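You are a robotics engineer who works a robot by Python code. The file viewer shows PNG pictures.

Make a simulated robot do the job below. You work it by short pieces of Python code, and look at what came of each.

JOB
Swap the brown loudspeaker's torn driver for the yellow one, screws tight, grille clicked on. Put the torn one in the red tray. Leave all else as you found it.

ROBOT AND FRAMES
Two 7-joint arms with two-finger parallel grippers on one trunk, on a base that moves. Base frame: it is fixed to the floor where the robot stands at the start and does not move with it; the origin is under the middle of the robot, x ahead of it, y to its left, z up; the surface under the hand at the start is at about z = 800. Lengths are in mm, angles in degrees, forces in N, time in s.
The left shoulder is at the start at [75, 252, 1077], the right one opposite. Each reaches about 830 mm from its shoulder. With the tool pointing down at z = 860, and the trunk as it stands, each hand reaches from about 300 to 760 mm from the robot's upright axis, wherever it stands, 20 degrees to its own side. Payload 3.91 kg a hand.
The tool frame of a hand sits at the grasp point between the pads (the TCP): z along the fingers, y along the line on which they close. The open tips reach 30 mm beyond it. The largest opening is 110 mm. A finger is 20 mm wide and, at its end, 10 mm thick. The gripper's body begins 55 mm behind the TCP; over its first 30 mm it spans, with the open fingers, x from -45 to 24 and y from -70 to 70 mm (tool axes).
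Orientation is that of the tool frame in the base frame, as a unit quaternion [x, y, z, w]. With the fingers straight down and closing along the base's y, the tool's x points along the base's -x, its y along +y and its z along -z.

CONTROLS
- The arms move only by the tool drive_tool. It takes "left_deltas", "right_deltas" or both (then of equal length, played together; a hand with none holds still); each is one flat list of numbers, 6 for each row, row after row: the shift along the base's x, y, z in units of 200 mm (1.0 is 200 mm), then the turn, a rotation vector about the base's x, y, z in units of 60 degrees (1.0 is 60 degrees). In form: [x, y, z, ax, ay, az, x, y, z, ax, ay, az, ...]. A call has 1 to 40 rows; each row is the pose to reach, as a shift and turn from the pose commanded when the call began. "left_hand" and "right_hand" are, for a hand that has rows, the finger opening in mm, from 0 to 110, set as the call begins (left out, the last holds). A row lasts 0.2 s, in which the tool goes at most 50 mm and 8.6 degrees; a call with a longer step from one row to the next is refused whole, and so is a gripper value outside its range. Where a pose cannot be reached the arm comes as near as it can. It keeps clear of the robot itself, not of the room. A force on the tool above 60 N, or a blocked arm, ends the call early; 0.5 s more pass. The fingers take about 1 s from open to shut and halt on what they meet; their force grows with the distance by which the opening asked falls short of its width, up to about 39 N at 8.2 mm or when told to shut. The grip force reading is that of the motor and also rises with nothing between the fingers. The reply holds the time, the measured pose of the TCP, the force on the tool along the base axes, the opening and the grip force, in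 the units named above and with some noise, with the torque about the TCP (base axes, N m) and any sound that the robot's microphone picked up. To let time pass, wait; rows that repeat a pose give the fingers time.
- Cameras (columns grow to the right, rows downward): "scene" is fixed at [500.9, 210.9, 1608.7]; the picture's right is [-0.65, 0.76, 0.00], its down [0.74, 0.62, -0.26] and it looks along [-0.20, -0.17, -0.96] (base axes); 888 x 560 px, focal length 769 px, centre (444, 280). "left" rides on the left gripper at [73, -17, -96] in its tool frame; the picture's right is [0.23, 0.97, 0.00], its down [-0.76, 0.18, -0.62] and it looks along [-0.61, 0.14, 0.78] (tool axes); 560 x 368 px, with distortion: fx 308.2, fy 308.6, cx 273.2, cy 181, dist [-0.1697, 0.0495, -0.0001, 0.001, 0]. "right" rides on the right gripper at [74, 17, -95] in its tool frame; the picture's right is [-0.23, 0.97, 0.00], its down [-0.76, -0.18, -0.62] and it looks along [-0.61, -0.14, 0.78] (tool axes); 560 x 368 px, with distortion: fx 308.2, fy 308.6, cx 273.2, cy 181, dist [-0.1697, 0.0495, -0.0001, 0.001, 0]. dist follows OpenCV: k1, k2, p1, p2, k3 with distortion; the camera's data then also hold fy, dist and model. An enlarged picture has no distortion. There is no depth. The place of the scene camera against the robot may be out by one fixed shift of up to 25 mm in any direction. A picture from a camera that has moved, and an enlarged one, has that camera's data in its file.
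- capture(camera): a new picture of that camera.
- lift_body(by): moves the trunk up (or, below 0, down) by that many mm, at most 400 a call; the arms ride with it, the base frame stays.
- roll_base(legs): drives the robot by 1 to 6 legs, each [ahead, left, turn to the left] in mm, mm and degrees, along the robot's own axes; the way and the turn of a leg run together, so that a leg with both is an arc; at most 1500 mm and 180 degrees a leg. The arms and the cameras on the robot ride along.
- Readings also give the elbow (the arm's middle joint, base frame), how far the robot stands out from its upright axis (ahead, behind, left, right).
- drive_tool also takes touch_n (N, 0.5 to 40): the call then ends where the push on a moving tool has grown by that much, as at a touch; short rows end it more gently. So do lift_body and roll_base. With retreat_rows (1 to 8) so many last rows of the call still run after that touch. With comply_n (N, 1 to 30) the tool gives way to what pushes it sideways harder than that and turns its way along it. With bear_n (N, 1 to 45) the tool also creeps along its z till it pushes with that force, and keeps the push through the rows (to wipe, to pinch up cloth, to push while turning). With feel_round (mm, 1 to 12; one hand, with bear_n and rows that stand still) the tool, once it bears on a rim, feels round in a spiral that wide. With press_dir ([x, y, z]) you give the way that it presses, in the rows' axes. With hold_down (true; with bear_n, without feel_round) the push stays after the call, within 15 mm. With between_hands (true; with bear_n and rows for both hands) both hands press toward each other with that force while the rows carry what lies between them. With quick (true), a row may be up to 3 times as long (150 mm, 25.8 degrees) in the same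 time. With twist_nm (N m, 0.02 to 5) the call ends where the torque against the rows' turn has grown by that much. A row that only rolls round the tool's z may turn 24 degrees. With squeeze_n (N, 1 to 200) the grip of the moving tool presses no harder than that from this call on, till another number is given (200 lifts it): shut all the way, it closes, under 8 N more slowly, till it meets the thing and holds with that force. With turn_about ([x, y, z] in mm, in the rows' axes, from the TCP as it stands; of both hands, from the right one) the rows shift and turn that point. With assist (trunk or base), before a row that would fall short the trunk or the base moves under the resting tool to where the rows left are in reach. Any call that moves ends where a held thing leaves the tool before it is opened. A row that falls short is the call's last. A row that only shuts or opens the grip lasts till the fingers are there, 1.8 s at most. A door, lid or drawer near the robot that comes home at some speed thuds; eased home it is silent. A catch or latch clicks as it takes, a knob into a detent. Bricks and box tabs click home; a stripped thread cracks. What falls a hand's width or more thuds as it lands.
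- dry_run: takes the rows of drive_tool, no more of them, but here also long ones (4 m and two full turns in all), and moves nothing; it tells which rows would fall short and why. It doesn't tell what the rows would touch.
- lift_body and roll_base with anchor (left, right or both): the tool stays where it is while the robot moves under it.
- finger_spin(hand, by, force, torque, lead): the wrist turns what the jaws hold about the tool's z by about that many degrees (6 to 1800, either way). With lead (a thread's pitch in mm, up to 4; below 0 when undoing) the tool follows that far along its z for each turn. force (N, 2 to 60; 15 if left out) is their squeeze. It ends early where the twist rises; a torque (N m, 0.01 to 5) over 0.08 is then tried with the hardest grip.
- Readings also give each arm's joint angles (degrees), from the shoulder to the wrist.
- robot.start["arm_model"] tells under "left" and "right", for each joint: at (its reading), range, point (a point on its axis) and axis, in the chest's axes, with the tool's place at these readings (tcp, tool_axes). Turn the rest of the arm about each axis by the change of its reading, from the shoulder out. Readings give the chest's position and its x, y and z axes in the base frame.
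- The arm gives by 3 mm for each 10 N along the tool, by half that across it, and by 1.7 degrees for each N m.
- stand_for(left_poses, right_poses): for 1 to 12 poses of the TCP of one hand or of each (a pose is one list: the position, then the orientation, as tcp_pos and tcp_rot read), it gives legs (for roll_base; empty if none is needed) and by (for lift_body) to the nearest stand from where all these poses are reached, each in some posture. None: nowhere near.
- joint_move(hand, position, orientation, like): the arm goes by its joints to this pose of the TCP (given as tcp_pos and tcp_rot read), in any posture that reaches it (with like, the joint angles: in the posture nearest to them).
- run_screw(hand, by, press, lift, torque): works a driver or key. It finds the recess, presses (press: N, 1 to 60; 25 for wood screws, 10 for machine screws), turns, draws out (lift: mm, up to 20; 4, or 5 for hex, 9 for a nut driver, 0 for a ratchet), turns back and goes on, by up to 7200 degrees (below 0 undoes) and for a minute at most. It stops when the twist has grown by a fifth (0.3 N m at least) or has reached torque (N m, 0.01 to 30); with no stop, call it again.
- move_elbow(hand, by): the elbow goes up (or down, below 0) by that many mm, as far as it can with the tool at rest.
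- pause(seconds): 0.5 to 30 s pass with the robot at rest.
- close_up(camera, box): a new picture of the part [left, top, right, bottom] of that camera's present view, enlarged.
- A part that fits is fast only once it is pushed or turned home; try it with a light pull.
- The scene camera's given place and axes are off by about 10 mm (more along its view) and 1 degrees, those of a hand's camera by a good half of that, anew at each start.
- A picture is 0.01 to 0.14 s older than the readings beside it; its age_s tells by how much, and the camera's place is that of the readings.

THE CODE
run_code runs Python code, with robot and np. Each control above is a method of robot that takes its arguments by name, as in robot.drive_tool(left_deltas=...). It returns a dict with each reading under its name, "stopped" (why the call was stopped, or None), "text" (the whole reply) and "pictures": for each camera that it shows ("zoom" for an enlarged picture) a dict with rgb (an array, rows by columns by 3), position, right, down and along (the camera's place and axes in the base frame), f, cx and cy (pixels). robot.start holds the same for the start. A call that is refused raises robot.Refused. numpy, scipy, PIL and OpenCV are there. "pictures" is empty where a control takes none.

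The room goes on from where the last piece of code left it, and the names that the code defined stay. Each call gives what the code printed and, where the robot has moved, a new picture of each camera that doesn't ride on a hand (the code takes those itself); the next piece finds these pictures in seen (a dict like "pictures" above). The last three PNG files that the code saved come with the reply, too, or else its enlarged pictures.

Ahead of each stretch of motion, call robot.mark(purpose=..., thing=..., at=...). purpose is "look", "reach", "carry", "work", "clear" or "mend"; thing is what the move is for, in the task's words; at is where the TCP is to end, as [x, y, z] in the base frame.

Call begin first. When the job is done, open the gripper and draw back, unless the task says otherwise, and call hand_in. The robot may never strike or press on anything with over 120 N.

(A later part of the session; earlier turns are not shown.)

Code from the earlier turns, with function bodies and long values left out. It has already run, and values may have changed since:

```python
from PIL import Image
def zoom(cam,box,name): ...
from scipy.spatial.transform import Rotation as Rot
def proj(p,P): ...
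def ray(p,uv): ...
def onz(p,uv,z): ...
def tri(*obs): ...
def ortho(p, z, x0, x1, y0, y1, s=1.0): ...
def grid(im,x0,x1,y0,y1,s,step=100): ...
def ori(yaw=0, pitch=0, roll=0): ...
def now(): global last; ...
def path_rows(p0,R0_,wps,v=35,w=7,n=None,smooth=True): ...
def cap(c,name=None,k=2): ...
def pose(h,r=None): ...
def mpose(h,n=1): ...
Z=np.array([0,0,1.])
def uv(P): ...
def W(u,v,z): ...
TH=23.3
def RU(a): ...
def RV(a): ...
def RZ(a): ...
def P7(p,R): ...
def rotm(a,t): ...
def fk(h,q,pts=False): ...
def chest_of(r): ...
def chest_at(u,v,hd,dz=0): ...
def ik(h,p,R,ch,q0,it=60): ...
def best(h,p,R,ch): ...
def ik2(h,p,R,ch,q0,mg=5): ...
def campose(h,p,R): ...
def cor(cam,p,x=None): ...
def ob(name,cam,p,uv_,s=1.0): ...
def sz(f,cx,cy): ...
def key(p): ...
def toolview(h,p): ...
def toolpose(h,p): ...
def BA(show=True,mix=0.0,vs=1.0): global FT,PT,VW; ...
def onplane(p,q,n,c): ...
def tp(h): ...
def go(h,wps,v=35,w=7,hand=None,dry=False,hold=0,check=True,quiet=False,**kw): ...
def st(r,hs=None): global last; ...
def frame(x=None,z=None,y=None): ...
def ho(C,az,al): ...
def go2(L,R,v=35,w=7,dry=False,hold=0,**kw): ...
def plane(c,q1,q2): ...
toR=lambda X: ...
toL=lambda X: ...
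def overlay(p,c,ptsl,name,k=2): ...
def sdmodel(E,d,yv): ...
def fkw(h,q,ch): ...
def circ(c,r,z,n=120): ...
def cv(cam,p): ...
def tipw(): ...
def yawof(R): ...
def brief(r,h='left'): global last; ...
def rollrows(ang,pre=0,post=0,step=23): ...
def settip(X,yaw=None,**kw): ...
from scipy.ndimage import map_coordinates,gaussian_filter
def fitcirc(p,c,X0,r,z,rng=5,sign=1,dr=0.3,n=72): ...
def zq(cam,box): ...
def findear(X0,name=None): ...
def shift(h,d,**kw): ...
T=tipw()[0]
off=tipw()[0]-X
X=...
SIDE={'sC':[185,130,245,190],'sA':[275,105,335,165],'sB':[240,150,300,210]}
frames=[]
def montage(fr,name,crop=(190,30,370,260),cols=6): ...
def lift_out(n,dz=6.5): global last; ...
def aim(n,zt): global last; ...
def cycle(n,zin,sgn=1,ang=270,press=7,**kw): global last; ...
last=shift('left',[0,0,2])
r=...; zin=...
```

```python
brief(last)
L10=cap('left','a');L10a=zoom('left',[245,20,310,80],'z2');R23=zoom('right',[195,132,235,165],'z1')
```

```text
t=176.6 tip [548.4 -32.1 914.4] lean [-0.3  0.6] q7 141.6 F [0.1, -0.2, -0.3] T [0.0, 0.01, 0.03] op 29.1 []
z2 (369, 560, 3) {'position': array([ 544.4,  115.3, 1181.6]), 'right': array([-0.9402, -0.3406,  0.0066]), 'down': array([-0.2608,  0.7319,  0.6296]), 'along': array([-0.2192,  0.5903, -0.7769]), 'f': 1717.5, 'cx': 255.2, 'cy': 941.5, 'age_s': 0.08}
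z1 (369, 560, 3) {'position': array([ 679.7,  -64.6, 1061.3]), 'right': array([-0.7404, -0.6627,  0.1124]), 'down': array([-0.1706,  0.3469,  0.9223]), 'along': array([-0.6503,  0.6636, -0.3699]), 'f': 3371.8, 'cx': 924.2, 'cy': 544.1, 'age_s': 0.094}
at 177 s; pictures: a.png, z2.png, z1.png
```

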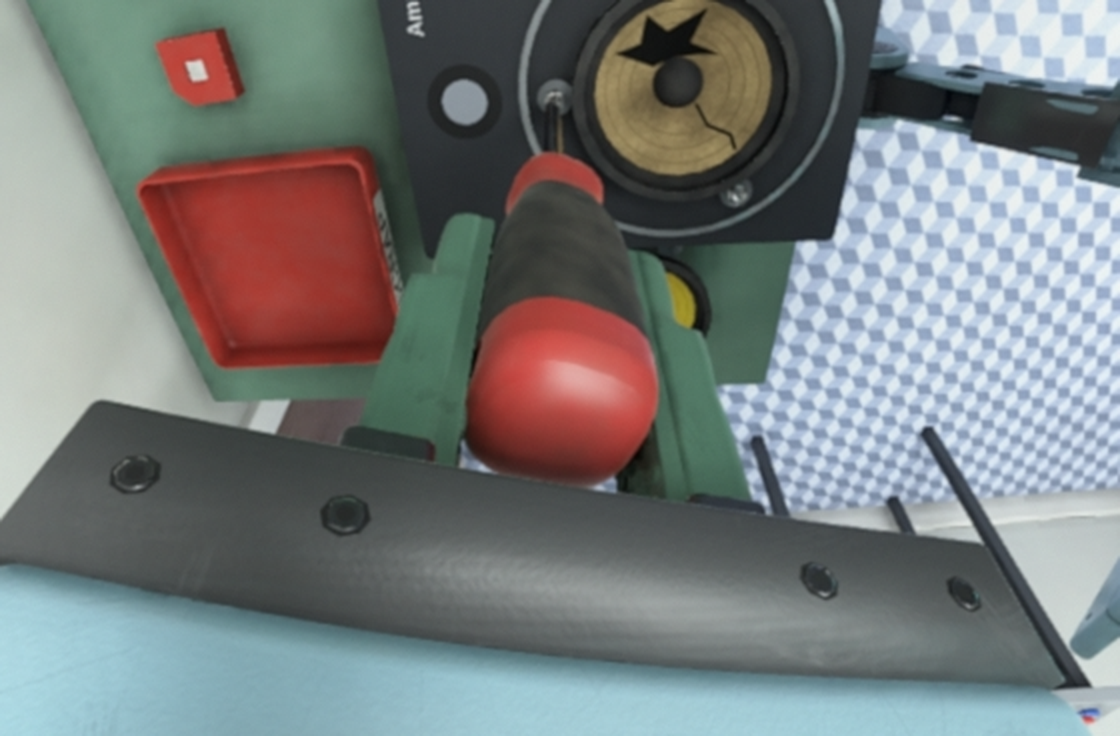

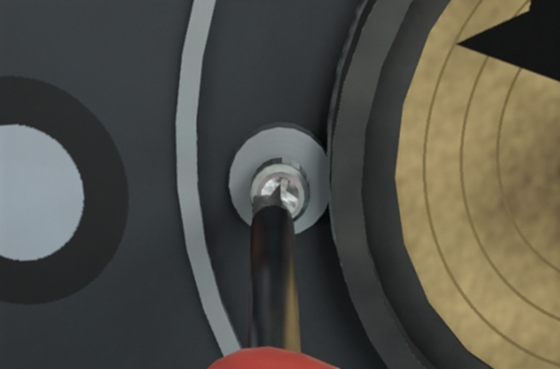

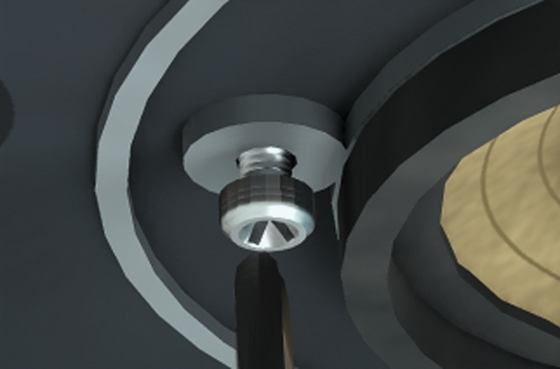

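```python
pl,Rl=tp('left');cL=cor('left',L10a);cR=cor('right',R23)
H,e=tri((cL,(279,195)),(cR,(268,234)));T,e2=tri((cL,(274,190)),(cR,(260,250)));Ee,e3=tri((cL,(280,181)),(cR,(266,158)))
print(uv(H),uv(T),uv(Ee),e,e2,e3,toL(T))
X,s=findear(PT['sC'],'a');print(uv(X))
```

```text
[545.7 -33.8 914.9] [546.6 -35.2 917.4] [545.5 -33.4 906.3] [1.62, 1.62] [1.43, 1.43] [1.61, 1.61] [  3.8   1.3 169.2]
[547.1 -33.1 907. ]
at 177 s; pictures: a.png
```

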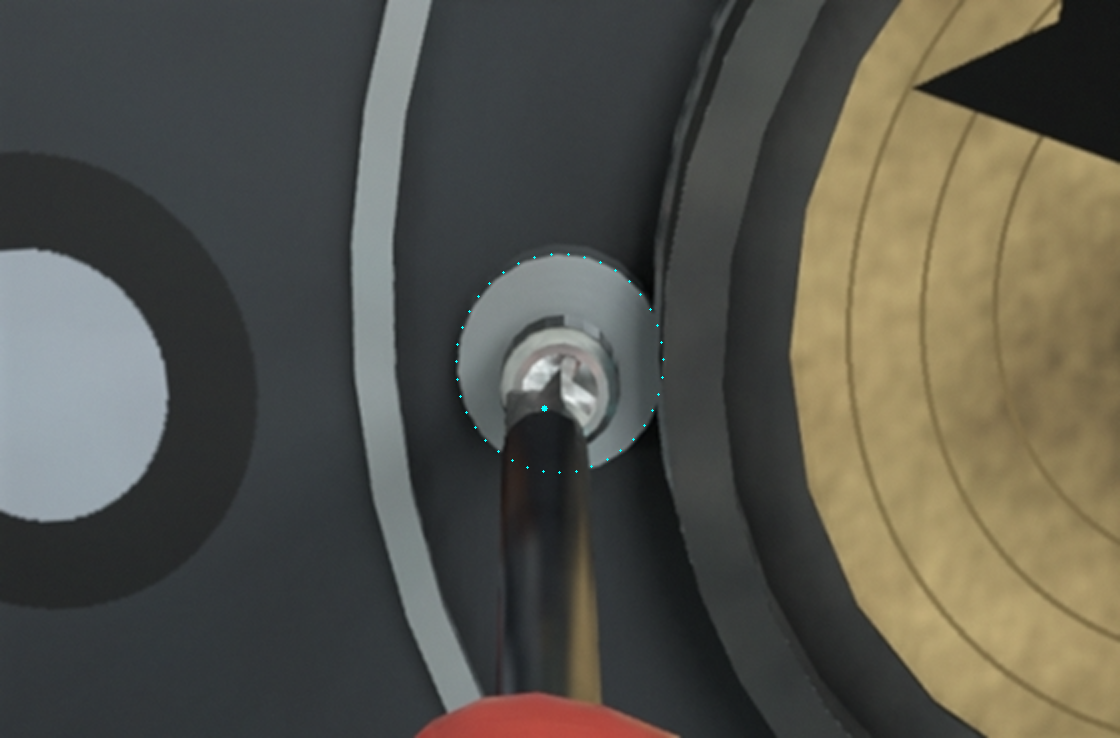

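```python
TIP=onplane(cor('left',toolview('left',L10a)),(272.5,192),Z,168.8);print(TIP)
T,p,R=tipw();y0=yawof(R)
Rn=ori(y0-45)
tg=np.r_[PT['sA'][:2],922]-Rn.apply(TIP)
robot.mark(purpose='work',thing='near right screw of the torn driver',at=tg.tolist())
r=go('left',[(p+[0,0,14],ori(y0-3)),(tg+[0,0,8],ori(y0-42)),(tg,Rn)],v=25)
def about(): 
    R=tp('left')[1];return [float(x) for x in R.apply([TIP[0],TIP[1],0])]
ang=-(last['left_joint angles'][6]+128)
try:
    r=robot.drive_tool(left_deltas=rollrows(ang),turn_about=about());brief(r)
except robot.Refused as e: print(e)
X,s=findear(PT['sA'],'a');print(uv(X),s,uv(tipw()[0]-X))
R24=zoom('right',SIDE['sA'],'z1')
```

```text
[ 2.89845302e+00 -8.93711259e-02  1.68800000e+02]
t=179.4 stopped=None
left: cam-uv [ 461.4  -83.9 1091.4] z [   0.2   -0.1 -100. ] read [459.1, 105.4, 1092.5] F [0.3, 0.6, -0.6] T [-0.02, -0.02, -0.01] open 29.1 grip 38.6 J [153.6, 4.7, -89.9, 91.4, 122.3, -91.7, 116.0]
  > left joints allow a turn about the tool's z of: [290.0, -60.0]
t=182.1 tip [458.9 -85.6 925.4] lean [0.1 0.2] q7 -122.0 F [0.6, 0.7, -0.3] T [-0.01, -0.02, -0.02] op 29.1 []
[460.3 -83.7 907. ] 3.460571445042363 [-1.4 -1.9 18.4]
z1 (369, 560, 3) {'position': array([ 679.6,  -64.6, 1061.3]), 'right': array([-0.7404, -0.6627,  0.1125]), 'down': array([-0.1705,  0.347 ,  0.9223]), 'along': array([-0.6503,  0.6636, -0.3699]), 'f': 1859.2, 'cx': 85.0, 'cy': 465.6, 'age_s': 0.084}
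at 182 s; pictures: scene, a.png, z1.png
```

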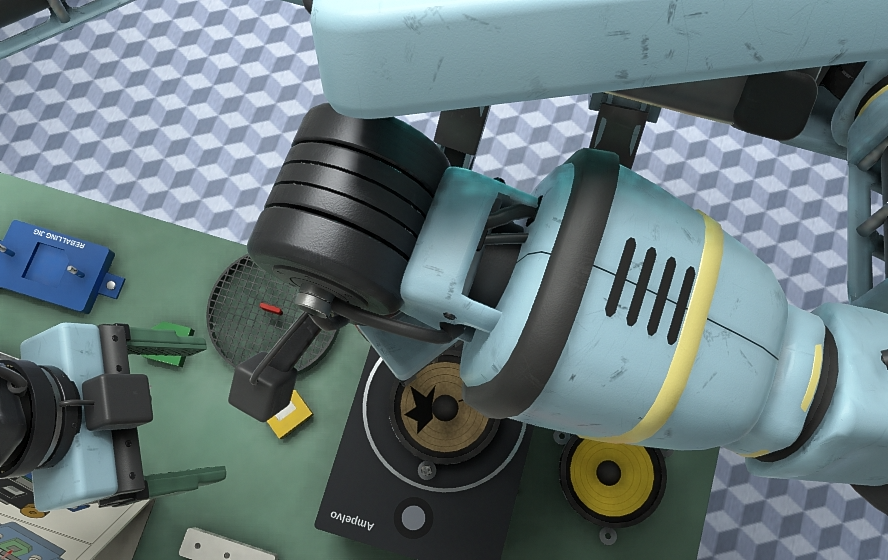

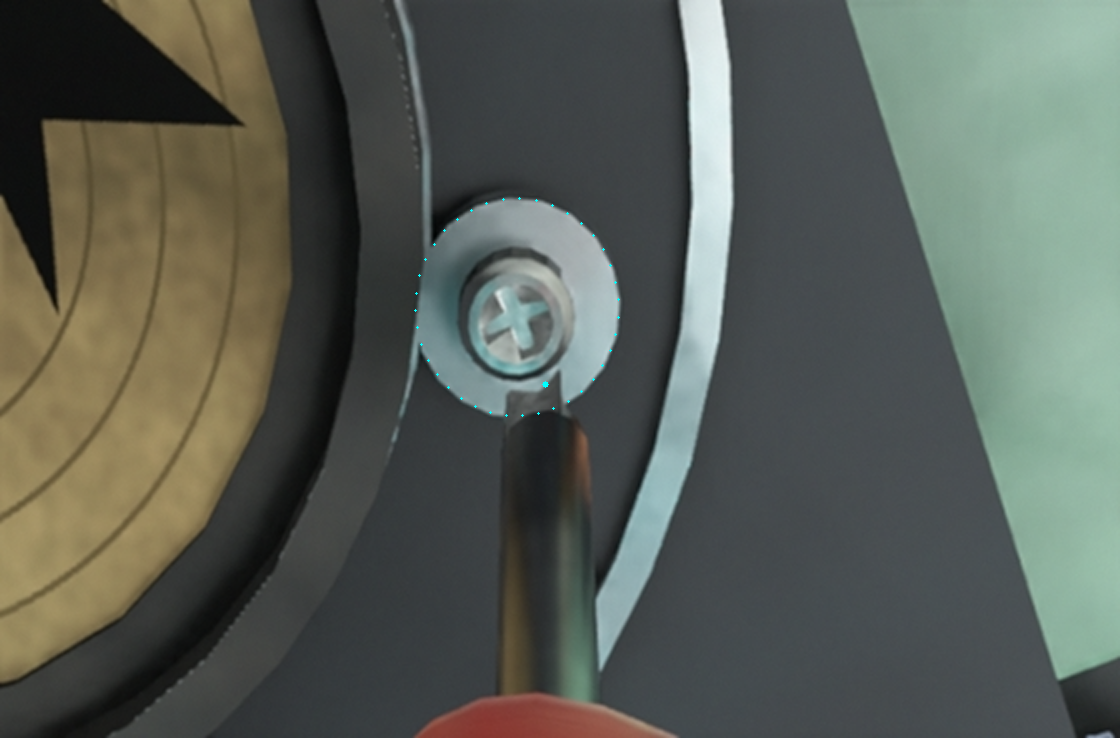

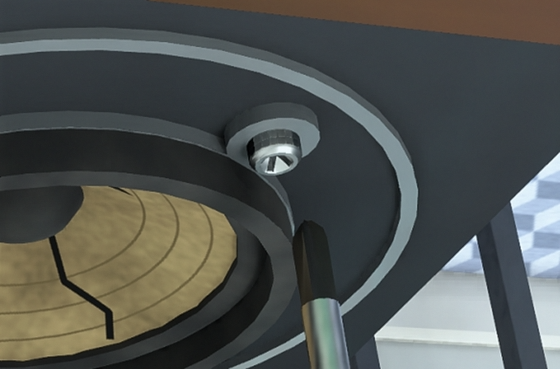

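```python
T,p,R=tipw()
settip(np.r_[X[:2],913.5],yaw=yawof(R)-30)
X,s=findear(PT['sA'],'a');off=tipw()[0]-X;print(uv(off))
if np.linalg.norm(off[:2])>1.3: print(uv(aim('sA',912)))
def rollrows2(angs):
    ax=-Rot.from_quat(last['left_tcp_rot']).apply([0,0,1]);rows=[]
    for a_ in angs: rows+=[0.,0.,0.]+[float(x) for x in ax*a_/60]
    return rows
r=robot.drive_tool(left_deltas=rollrows2([0,0,0,0,4,10,18,28,40,55,72,90]),bear_n=11,turn_about=about());brief(r)
X,s=findear(PT['sA'],'b');print(uv(tipw()[0]-X))
R24=zoom('right',SIDE['sA'],'z1')
```

```text
t=183.5 tip [459.8 -83.2 911.4] lean [ 0.1 -0.3] q7 -151.0 F [0.3, 0.1, -0.3] T [0.02, -0.06, 0.02] op 29.1 []
[-1.1 -0.2  4.4]
t=186.4 tip [460.5 -82.6 908.5] lean [ 0.6 -0. ] q7 -62.9 F [0.7, 1.7, 8.9] T [0.36, -0.09, 0.0] op 29.1 []
[0.9 0.6 1.5]
z1 (369, 560, 3) {'position': array([ 679.2,  -64.6, 1061.6]), 'right': array([-0.7404, -0.6628,  0.112 ]), 'down': array([-0.1711,  0.3469,  0.9222]), 'along': array([-0.6501,  0.6636, -0.3702]), 'f': 1859.2, 'cx': 85.0, 'cy': 465.6, 'age_s': 0.092}
at 186 s; pictures: scene, a.png, b.png, z1.png
```

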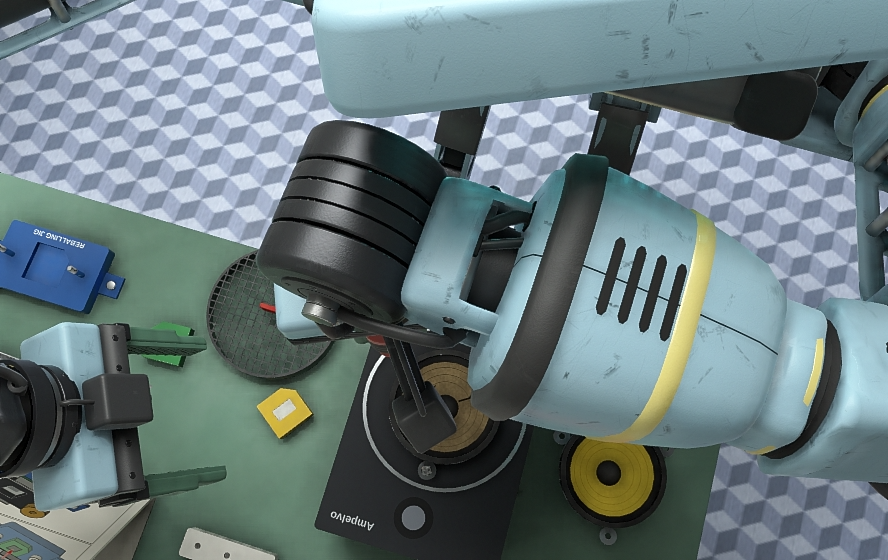

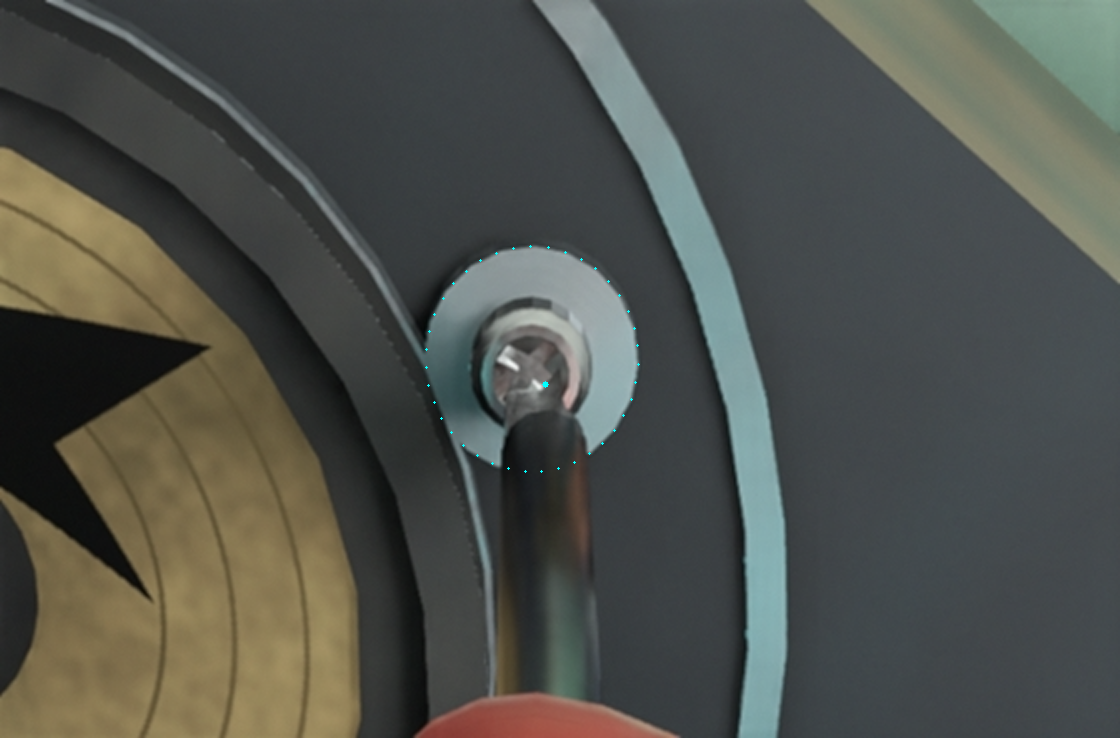

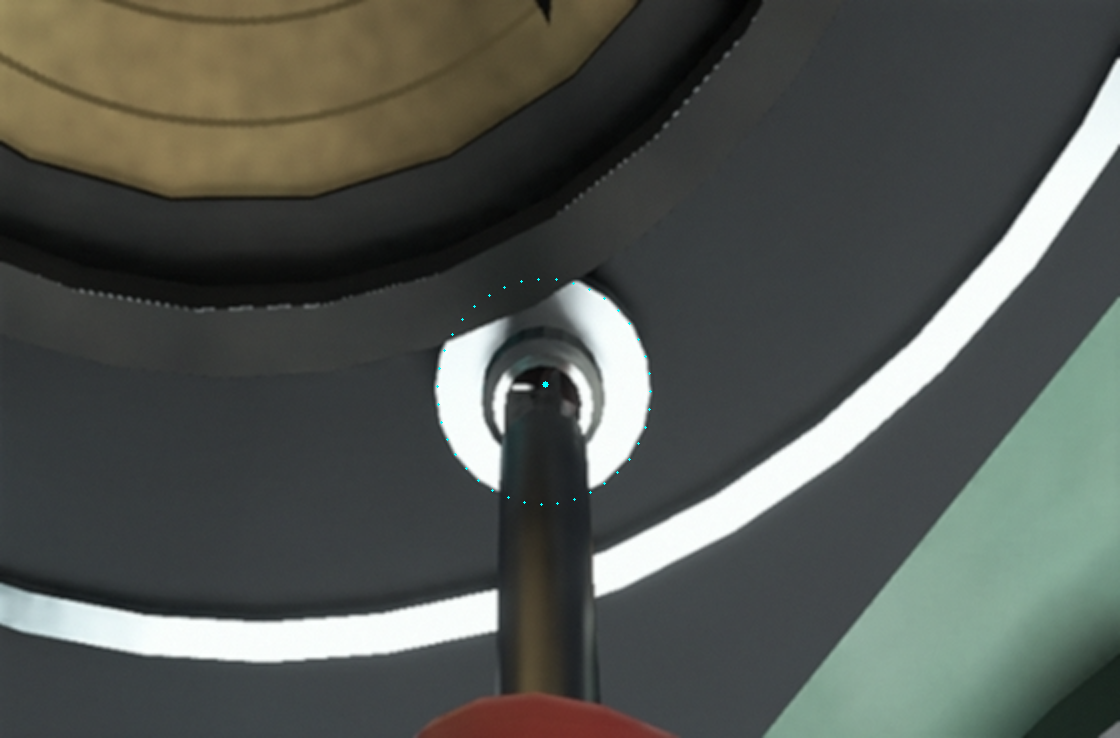

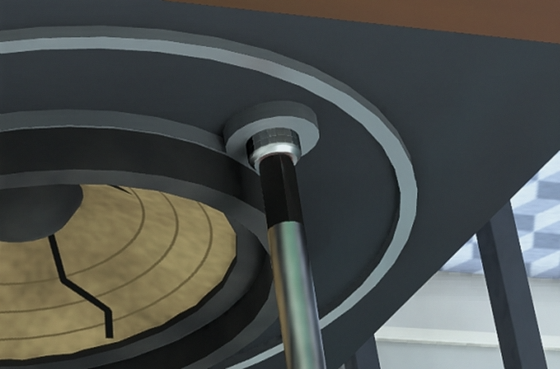

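```python
def cycle(n,zin,sgn=1,ang=270,back=270,press=6,tw=0.25):
    global last
    last=robot.drive_tool(left_deltas=rollrows(-sgn*back),turn_about=about())
    off=aim(n,zin+3.5)
    r=robot.drive_tool(left_deltas=rollrows(sgn*ang,pre=2),bear_n=press,turn_about=about(),twist_nm=tw);brief(r)
    X,s=findear(PT[n]);T=tipw()[0];print('   aim',uv(off),'seat',uv(T-X))
    return T[2],np.linalg.norm((T-X)[:2]),r
frames=[R24['rgb']]
r=robot.drive_tool(left_deltas=rollrows(210),bear_n=7,turn_about=about(),twist_nm=0.4);brief(r)
zin=tipw()[0][2];lift_out('sA',8.5)
if not r['stopped']:
  for i in range(4):
    zin,o,r=cycle('sA',zin);lift_out('sA',8.5)
    if o>1.8 or r['stopped'] or 'heard' in r['text']: break
def mont2(crop):
    montage(frames,'m',crop=crop,cols=4);im=Image.open('m.png');im.resize((im.width*2,im.height*2),Image.LANCZOS).save('m.png')
mont2((190,70,370,260));X,s=findear(PT['sA'],'a')
```

```text
t=189.3 tip [461.3 -83.7 908.8] lean [0.8 0.1] q7 134.3 F [-2.5, -1.9, 7.2] T [-0.24, 0.34, 0.0] op 29.1 []
t=193.4 tip [461.9 -81.6 913.1] lean [0.3 0. ] q7 -121.6 F [0.3, -0.8, -1.6] T [0.01, 0.03, 0.01] op 29.1 []
t=197.4 tip [461.4 -83.9 909.7] lean [ 0.  -0.2] q7 133.3 F [-0.2, 0.7, 6.1] T [-0.03, 0.18, -0.02] op 29.1 []
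   aim [0.3 0.2 6.1] seat [0.1 0.2 2.7]
t=205.5 tip [461.9 -82.6 910.9] lean [-0.2 -0.4] q7 134.2 F [-1.1, -0.2, 4.9] T [0.02, 0.12, 0.0] op 29.1 []
   aim [ 0.1 -0.5  6.2] seat [ 0.1 -0.1  3.9]
t=213.7 tip [461.  -84.1 911. ] lean [-0.2 -0.5] q7 133.2 F [-1.0, 0.7, 7.4] T [0.05, 0.17, -0.02] op 29.1 []
   aim [-0.4 -0.8  8.4] seat [0.2 0.2 4. ]
t=221.6 tip [461.3 -83.6 911.1] lean [-0.5 -0.6] q7 134.0 F [0.3, -0.9, 4.9] T [-0.09, -0.04, 0.05] op 29.1 []
   aim [-1.   0.1  6.6] seat [0.1 0.3 4.1]
at 222 s; pictures: scene, m.png, a.png
```

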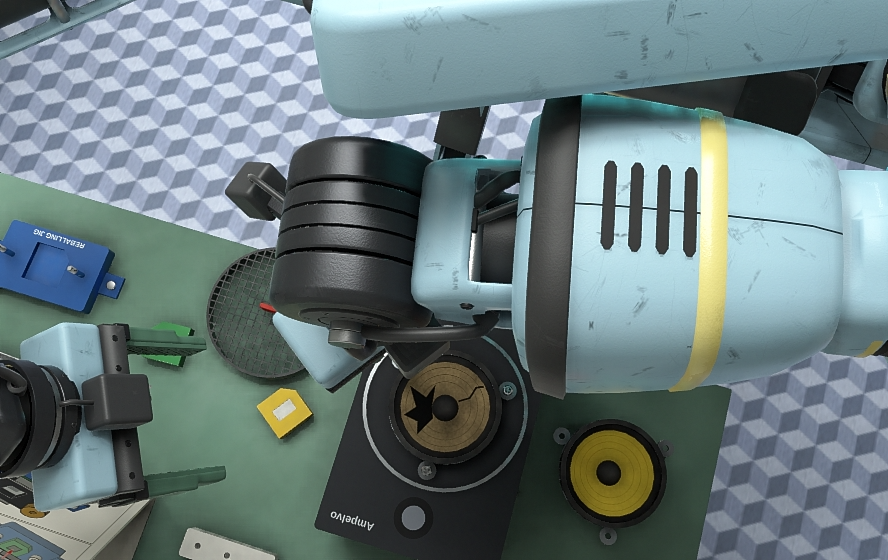

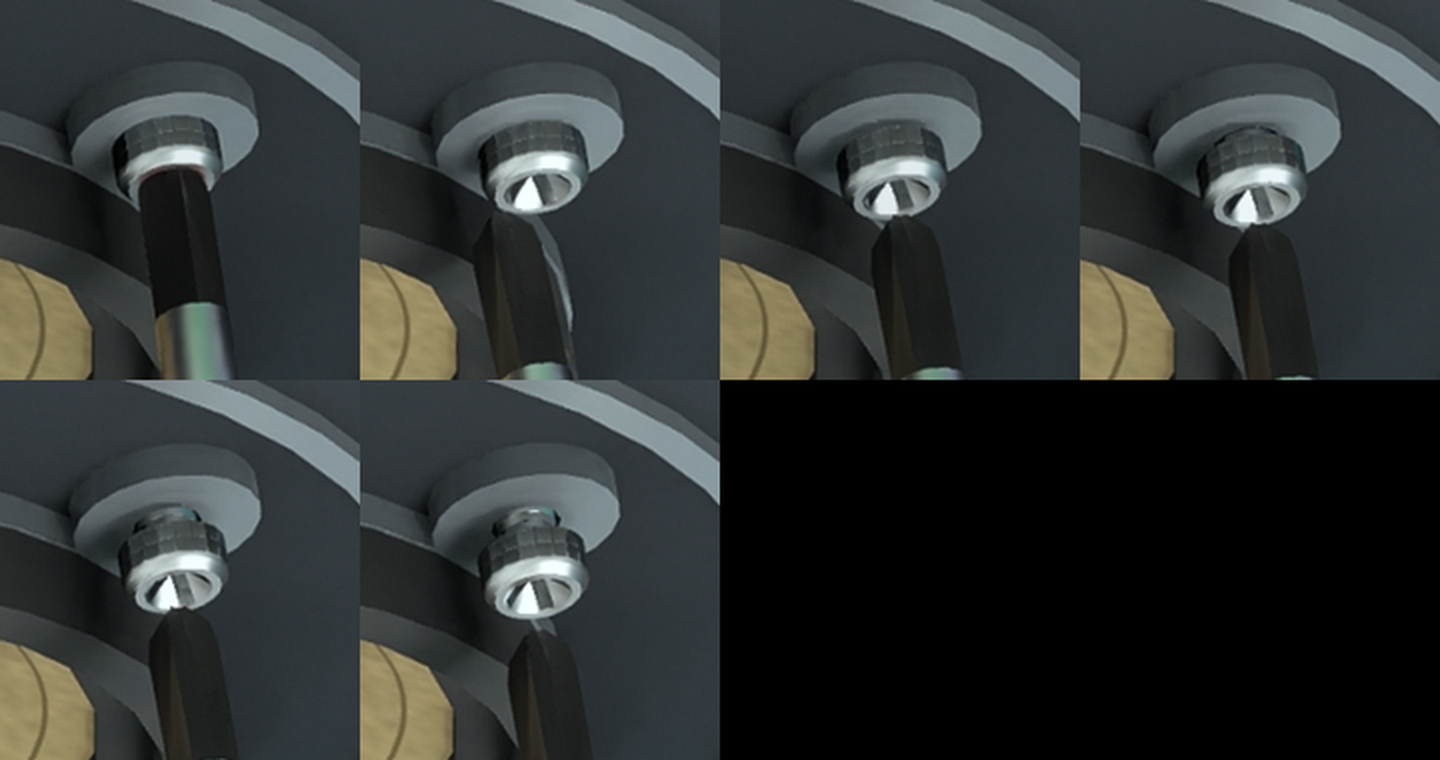

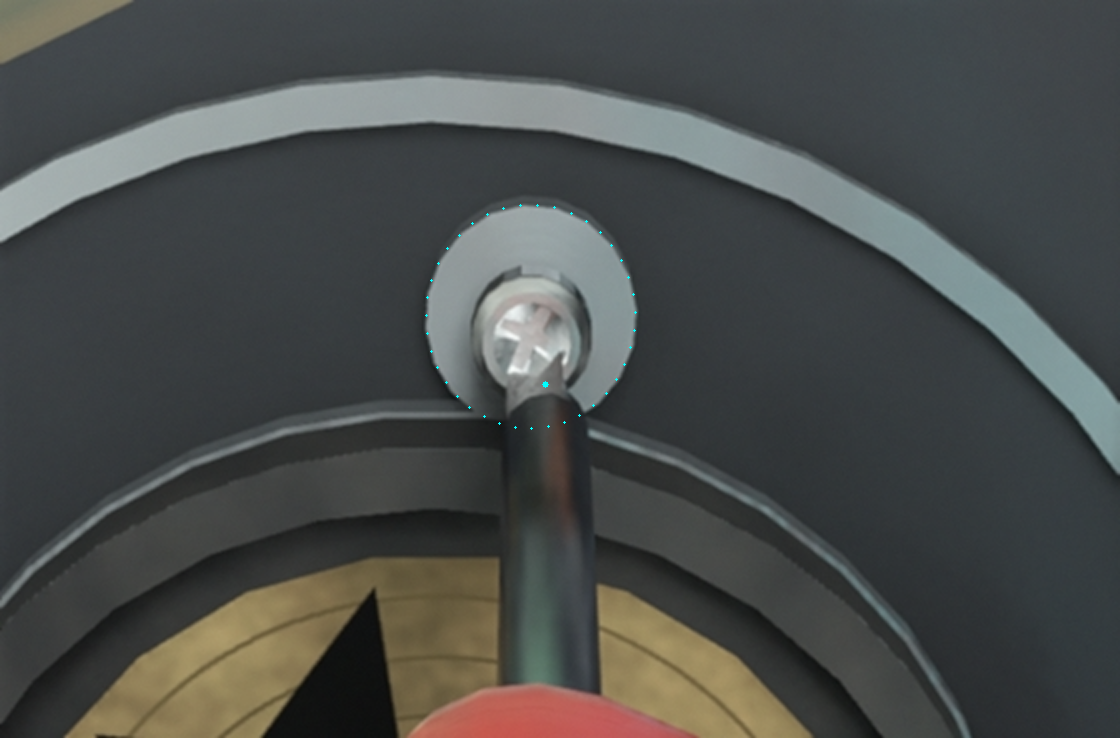

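```python
TIPPX=np.array([273.,183.])
def findtip(p):
    global TIP,TIPPX
    g=gaussian_filter(np.sqrt(p['rgb'].astype(float).mean(2)),0.7)
    # outline of the shaft's dark end, relative to the tip pixel
    t=np.radians(np.linspace(-55,55,13));arc=np.c_[21*np.sin(t),13.7+21*0.9*(1-np.cos(t))];an=np.c_[np.sin(t),-np.cos(t)]
    ys=np.arange(32,70,3.);sl=np.c_[-20.5-(ys-32)*.03,ys];sr=np.c_[21.5+(ys-32)*.04,ys]
    P=np.r_[arc,sl,sr];N=np.r_[an,np.tile([-1,0],(len(ys),1)),np.tile([1,0],(len(ys),1))]
    a=np.arange(-16,16.1,.5);cs=TIPPX+np.stack(np.meshgrid(a,a),-1).reshape(-1,2)
    f=lambda Q:map_coordinates(g,[Q[...,1],Q[...,0]],order=1)
    d=f(cs[:,None]+P+2.5*N)-f(cs[:,None]+P-2.5*N)
    sc=np.clip(d,-1,2.5).mean(1);b=cs[sc.argmax()]
    if sc.max()>0.6:
        TIPPX=b;TIP=onplane(cor('left',toolview('left',p)),b,Z,TIP[2])
    return b,round(sc.max(),2)
print(findtip(L10a),TIP)
def findear(X0,name=None):
    p=zq('left',[245,20,310,80]);c=cor('left',p);ft=findtip(p)
    X,s=fitcirc(p,c,X0,7.95,907.0)
    if name: overlay(p,c,[circ(X,7.95,907,40),np.array([tipw()[0]])],name);print(ft,TIP.round(1))
    return X,s
X,s=findear(PT['sA'],'a')
if abs(TIP[0]-4.3)<1 and abs(TIP[1])<1:
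    for ang in (270,295):
        zin,o,r=cycle('sA',zin,ang=ang,press=5);lift_out('sA',8.5);print(TIP.round(1))
        if o>1.8 or r['stopped'] or 'heard' in r['text']: break
    mont2((190,70,370,260));X,s=findear(PT['sA'],'a')
```

```text
(array([270., 180.]), np.float64(1.51)) [  4.44239373  -0.84892448 168.8       ]
(array([271.5, 182.5]), np.float64(1.37)) [  4.2  -0.6 168.8]
t=229.8 tip [461.4 -85.  912.1] lean [-0.7 -0.5] q7 132.4 F [-1.1, -1.0, 4.5] T [-0.22, 0.14, -0.02] op 29.1 []
   aim [0.  0.4 6.7] seat [-0.2 -1.1  5.1]
[  4.3  -0.7 168.8]
t=238.9 tip [461.7 -85.  913. ] lean [-0.7 -0.7] q7 155.5 F [-0.2, 0.8, 6.2] T [0.02, 0.06, 0.02] op 29.1 []
   aim [-0.2 -0.5  8.5] seat [-0.1 -1.2  6.1]
[  4.3  -0.7 168.8]
(array([272. , 180.5]), np.float64(1.42)) [  4.4  -0.5 168.8]
at 240 s; pictures: scene, m.png, a.png
```

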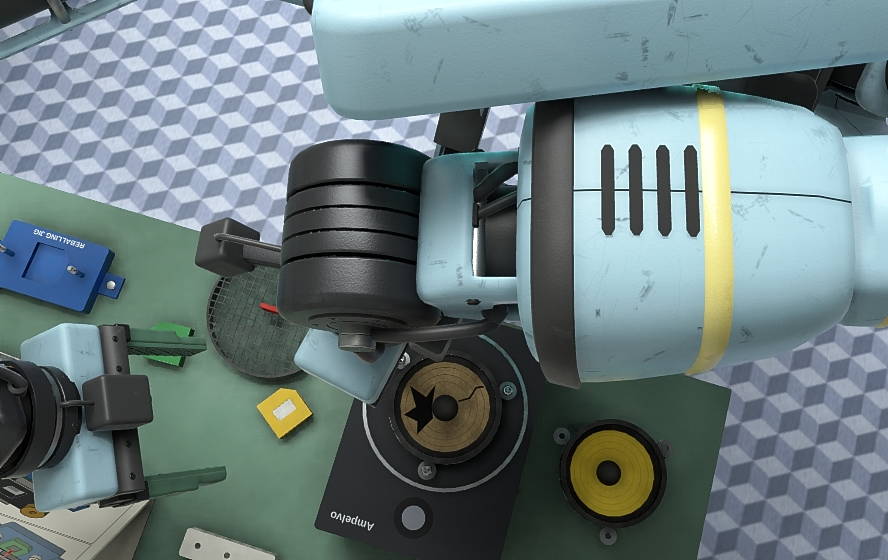

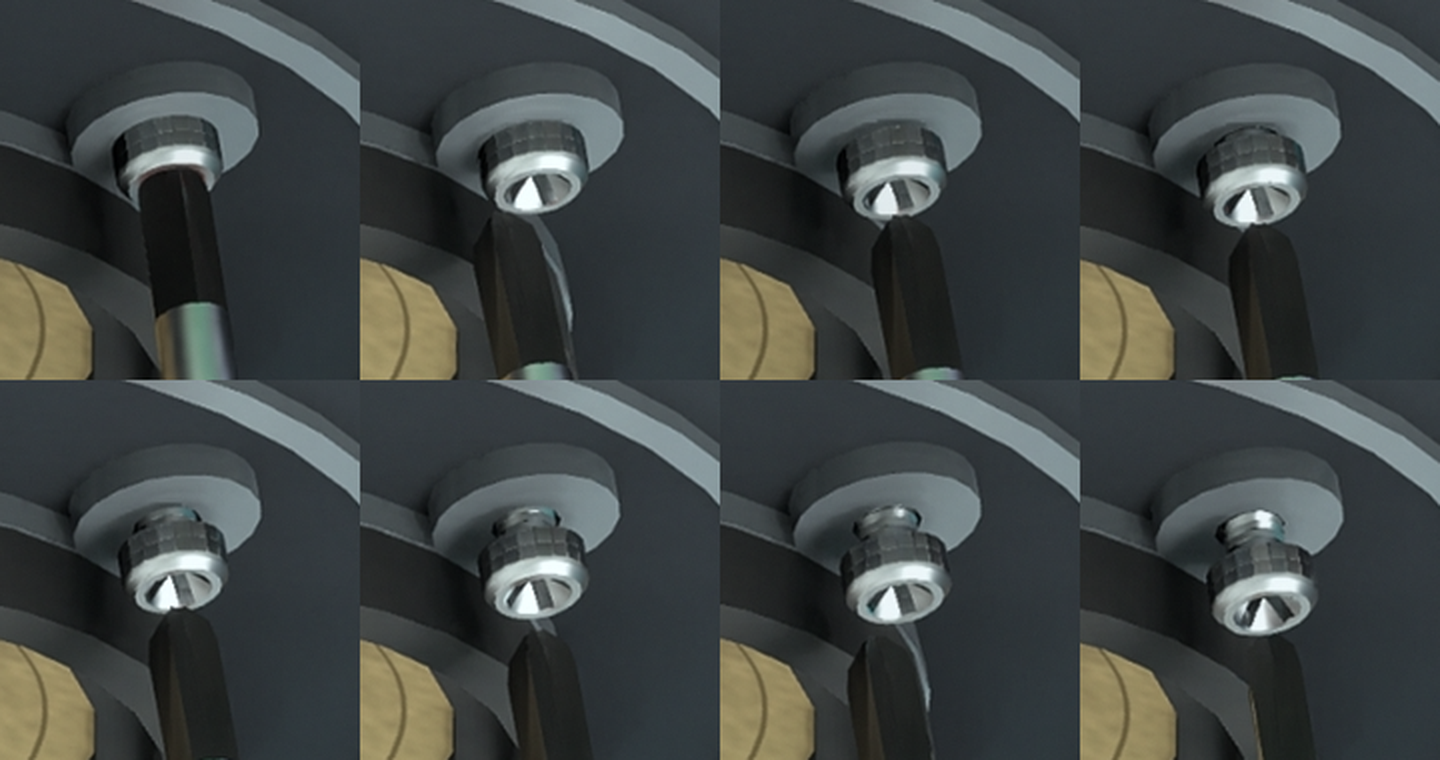

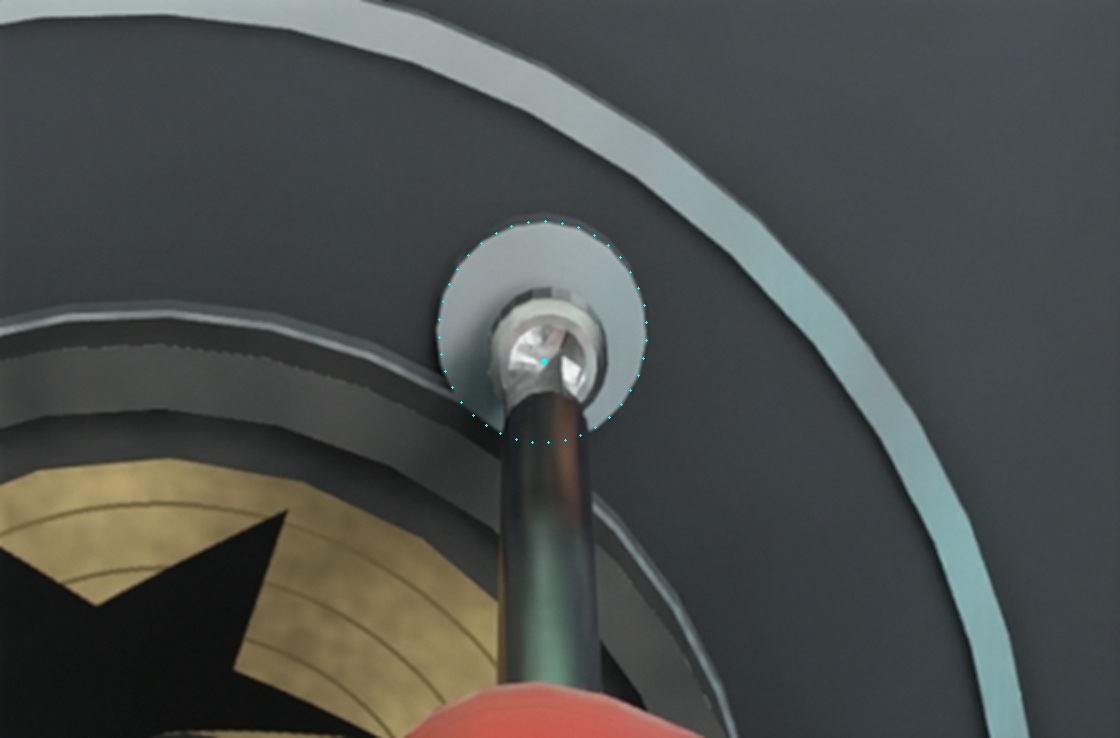

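```python
def findtip(p):
    global TIP,TIPPX
    g=gaussian_filter(np.sqrt(p['rgb'].astype(float).mean(2)),0.7)
    t=np.radians(np.linspace(-55,55,13));arc=np.c_[21*np.sin(t),13.7+21*0.9*(1-np.cos(t))];an=np.c_[np.sin(t),-np.cos(t)]
    ys=np.arange(32,70,3.);sl=np.c_[-20.5-(ys-32)*.03,ys];sr=np.c_[21.5+(ys-32)*.04,ys]
    P=np.r_[arc,sl,sr];N=np.r_[an,np.tile([-1,0],(len(ys),1)),np.tile([1,0],(len(ys),1))]
    a=np.arange(-10,10.1,.5);cs=TIPPX+np.stack(np.meshgrid(a,a),-1).reshape(-1,2)
    f=lambda Q:map_coordinates(g,[Q[...,1],Q[...,0]],order=1)
    ins=f(cs[:,None]+P-2.5*N);d=f(cs[:,None]+P+2.5*N)-ins
    sc=np.clip(d,-1,2.5).mean(1)-0.3*np.clip(ins[:,:13].mean(1)-7,0,9);b=cs[sc.argmax()]
    if sc.max()>0.6:
        TIPPX=b;TIP=onplane(cor('left',toolview('left',p)),b+[1,6],Z,TIP[2])
    return b,round(sc.max(),2)
X,s=findear(PT['sA'])
T,p,R=tipw();y0=yawof(R)
c=cor('left',zq('left',[245,20,310,80]))
d=onz(c,(281.5,167),T[2])-onz(c,(273,186.5),T[2]);FIN=np.degrees(np.arctan2(d[1],d[0]))-y0;print('yaw',y0,'fin',FIN)
Rn=ori(y0-40)
tg=np.r_[PT['sB'][:2],920]-Rn.apply(TIP)
robot.mark(purpose='work',thing='near left screw of the torn driver',at=tg.tolist())
r=go('left',[(p+[0,0,14],ori(y0-3)),(tg+[0,0,10],ori(y0-37)),(tg,Rn)],v=25)
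y1=yawof(tp('left')[1]);q7=last['left_joint angles'][6]
backs=[b for b in (y1+FIN-(TH+0.7))%90+90*np.arange(5)+4 if q7-b*0.975>-160];print(backs)
r=robot.drive_tool(left_deltas=rollrows(-backs[-1]),turn_about=about());brief(r)
print(uv(aim('sB',912.5)))
X,s=findear(PT['sB'],'a')
R25=zoom('right',SIDE['sB'],'z1')
```

```text
yaw 102.93288029640291 fin -191.03108542436703
t=241.3 stopped=None
left: cam-uv [ 462.9   16.5 1089.3] z [   0.8    0.1 -100. ] read [420.6, 197.1, 1091.2] F [-0.2, -0.2, -0.4] T [-0.01, -0.01, 0.0] open 29.1 grip 39.2 J [152.7, 21.6, -88.9, 105.8, 121.2, -93.9, 125.1]
  > left joints allow a turn about the tool's z of: [300.0, -50.0]
[np.float64(31.816292625413723), np.float64(121.81629262541372), np.float64(211.81629262541372)]
t=243.7 tip [460.2  12.2 920.3] lean [ 0.4 -0.2] q7 -81.3 F [0.1, -0.1, -1.2] T [0.03, -0.02, 0.02] op 29.1 []
[0.1 0.1 7. ]
(array([271.5, 180.5]), np.float64(2.03)) [  3.6  -0.3 168.8]
z1 (369, 560, 3) {'position': array([ 679.6,  -64.4, 1061.3]), 'right': array([-0.7404, -0.6627,  0.1124]), 'down': array([-0.1706,  0.347 ,  0.9223]), 'along': array([-0.6502,  0.6636, -0.3699]), 'f': 1891.6, 'cx': 299.8, 'cy': 190.6, 'age_s': 0.076}
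at 244 s; pictures: scene, a.png, z1.png
```

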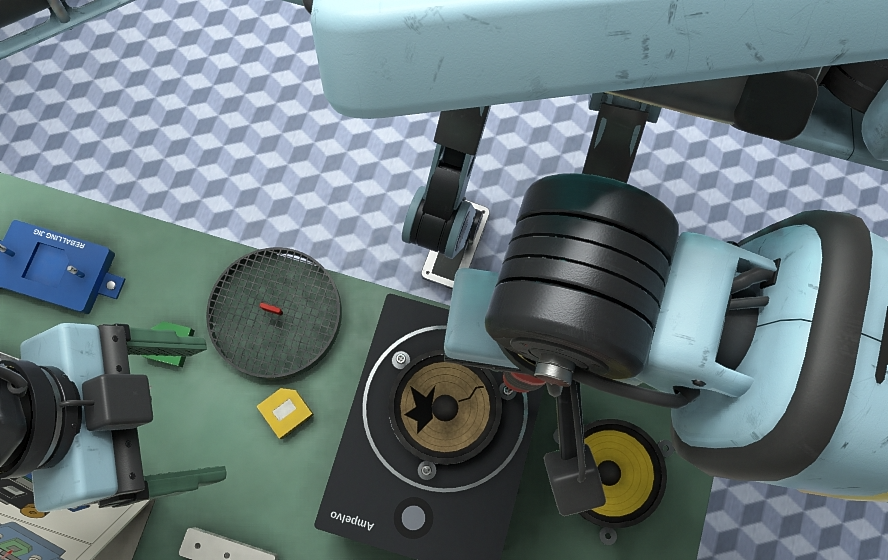

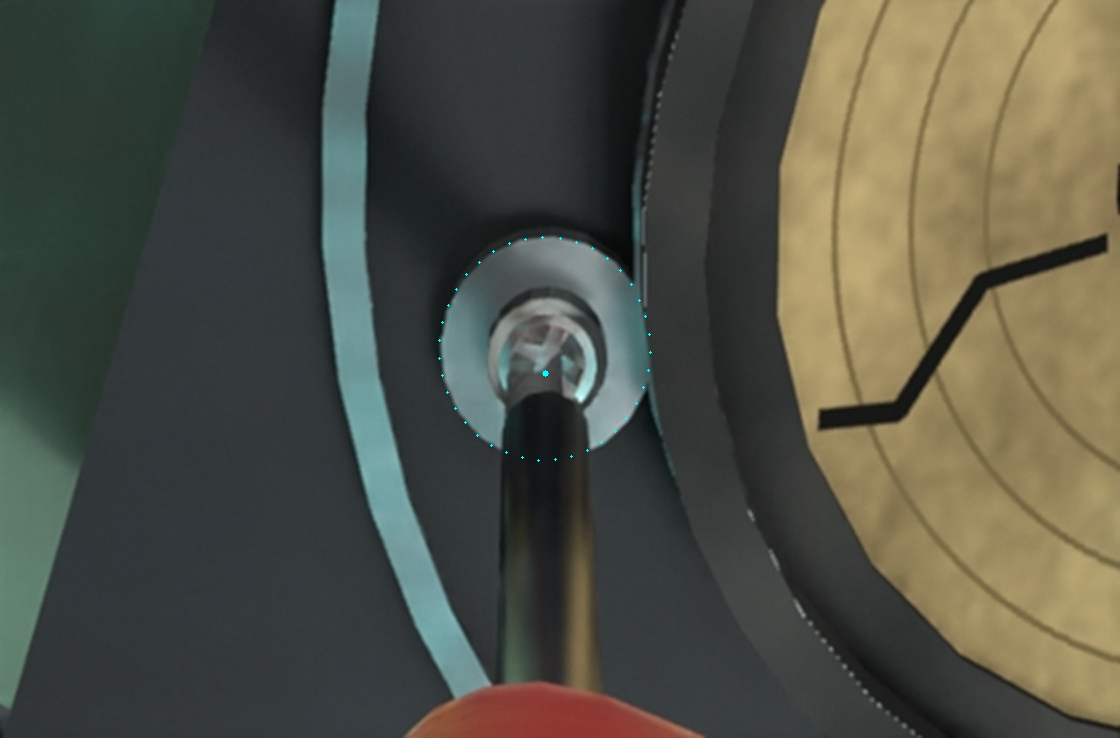

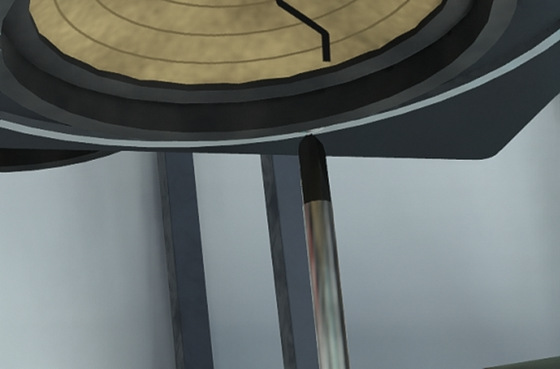

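```python
frames=[R25['rgb']]
r=robot.drive_tool(left_deltas=rollrows2([0,0,0,0,4,10,18,28,40,55,72,92,114,136,158,180,202,225]),bear_n=10,turn_about=about());brief(r)
X,s=findear(PT['sB']);T=tipw()[0];print(uv(T-X),TIP.round(1))
zin=T[2];lift_out('sB',8.5);X,s=findear(PT['sB'],'b')
if not r['stopped'] and zin<910:
  for i in range(6):
    zin,o,r=cycle('sB',zin,press=5.5);lift_out('sB',8.5);print(TIP.round(1))
    if o>1.8 or r['stopped'] or 'heard' in r['text']: break
mont2((220,70,400,220));X,s=findear(PT['sB'],'a')
```

```text
t=248.8 tip [459.8  15.1 908.8] lean [ 0.3 -0.6] q7 130.8 F [-1.6, -0.9, 9.3] T [-0.06, 0.21, -0.04] op 29.1 []
[ 0.  -0.2  1.8] [  3.6  -0.3 168.8]
(array([271.5, 180.5]), np.float64(1.48)) [  3.6  -0.3 168.8]
t=256.8 tip [459.7  14.6 909.4] lean [ 0.4 -0.4] q7 129.0 F [-1.4, -0.3, 4.1] T [-0.06, 0.18, 0.0] op 29.1 []
   aim [-0.1  0.5  4.5] seat [-0.3 -0.1  2.4]
[  3.6  -0.3 168.8]
t=265.7 tip [459.7  14.7 910.8] lean [ 0.4 -0.2] q7 128.6 F [0.1, 0.9, 5.5] T [0.04, 0.11, -0.01] op 29.1 []
   aim [-0.7 -0.8  4.7] seat [-0.1 -0.3  3.8]
[  3.6  -0.3 168.8]
t=273.6 tip [460.7  15.8 911.7] lean [-0.  -0.5] q7 127.5 F [-0.7, 0.4, 4.4] T [0.02, 0.17, 0.0] op 29.1 []
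   aim [ 0.2 -0.4  6.4] seat [-0.  -0.5  4.7]
[  3.7  -0.3 168.8]
t=281.5 tip [459.8  15.7 911.6] lean [-0.3 -0.7] q7 127.7 F [-0.7, -0.8, 4.7] T [-0.18, 0.16, -0.02] op 29.1 []
   aim [-0.5 -0.2  7. ] seat [-0.2 -0.4  4.6]
[  3.9  -0.3 168.8]
t=289.6 tip [460.5  14.5 912.5] lean [-0.  -0.9] q7 129.1 F [-0.7, 1.1, 6.1] T [-0.02, 0.16, -0.03] op 29.1 []
   aim [-0.7 -0.4  8.9] seat [-0.1 -0.4  5.5]
[  3.8  -0.3 168.8]
t=297.6 tip [459.4  14.6 913.9] lean [ 0.1 -1.3] q7 129.0 F [-0.4, 0.0, 5.3] T [0.01, 0.06, -0.01] op 29.1 []
   aim [-1.1 -0.9  9.6] seat [-0.  -0.9  6.9]
[  3.9  -0.3 168.8]
(array([271., 180.]), np.float64(1.23)) [  3.7  -0.4 168.8]
at 298 s; pictures: scene, b.png, m.png, a.png
```

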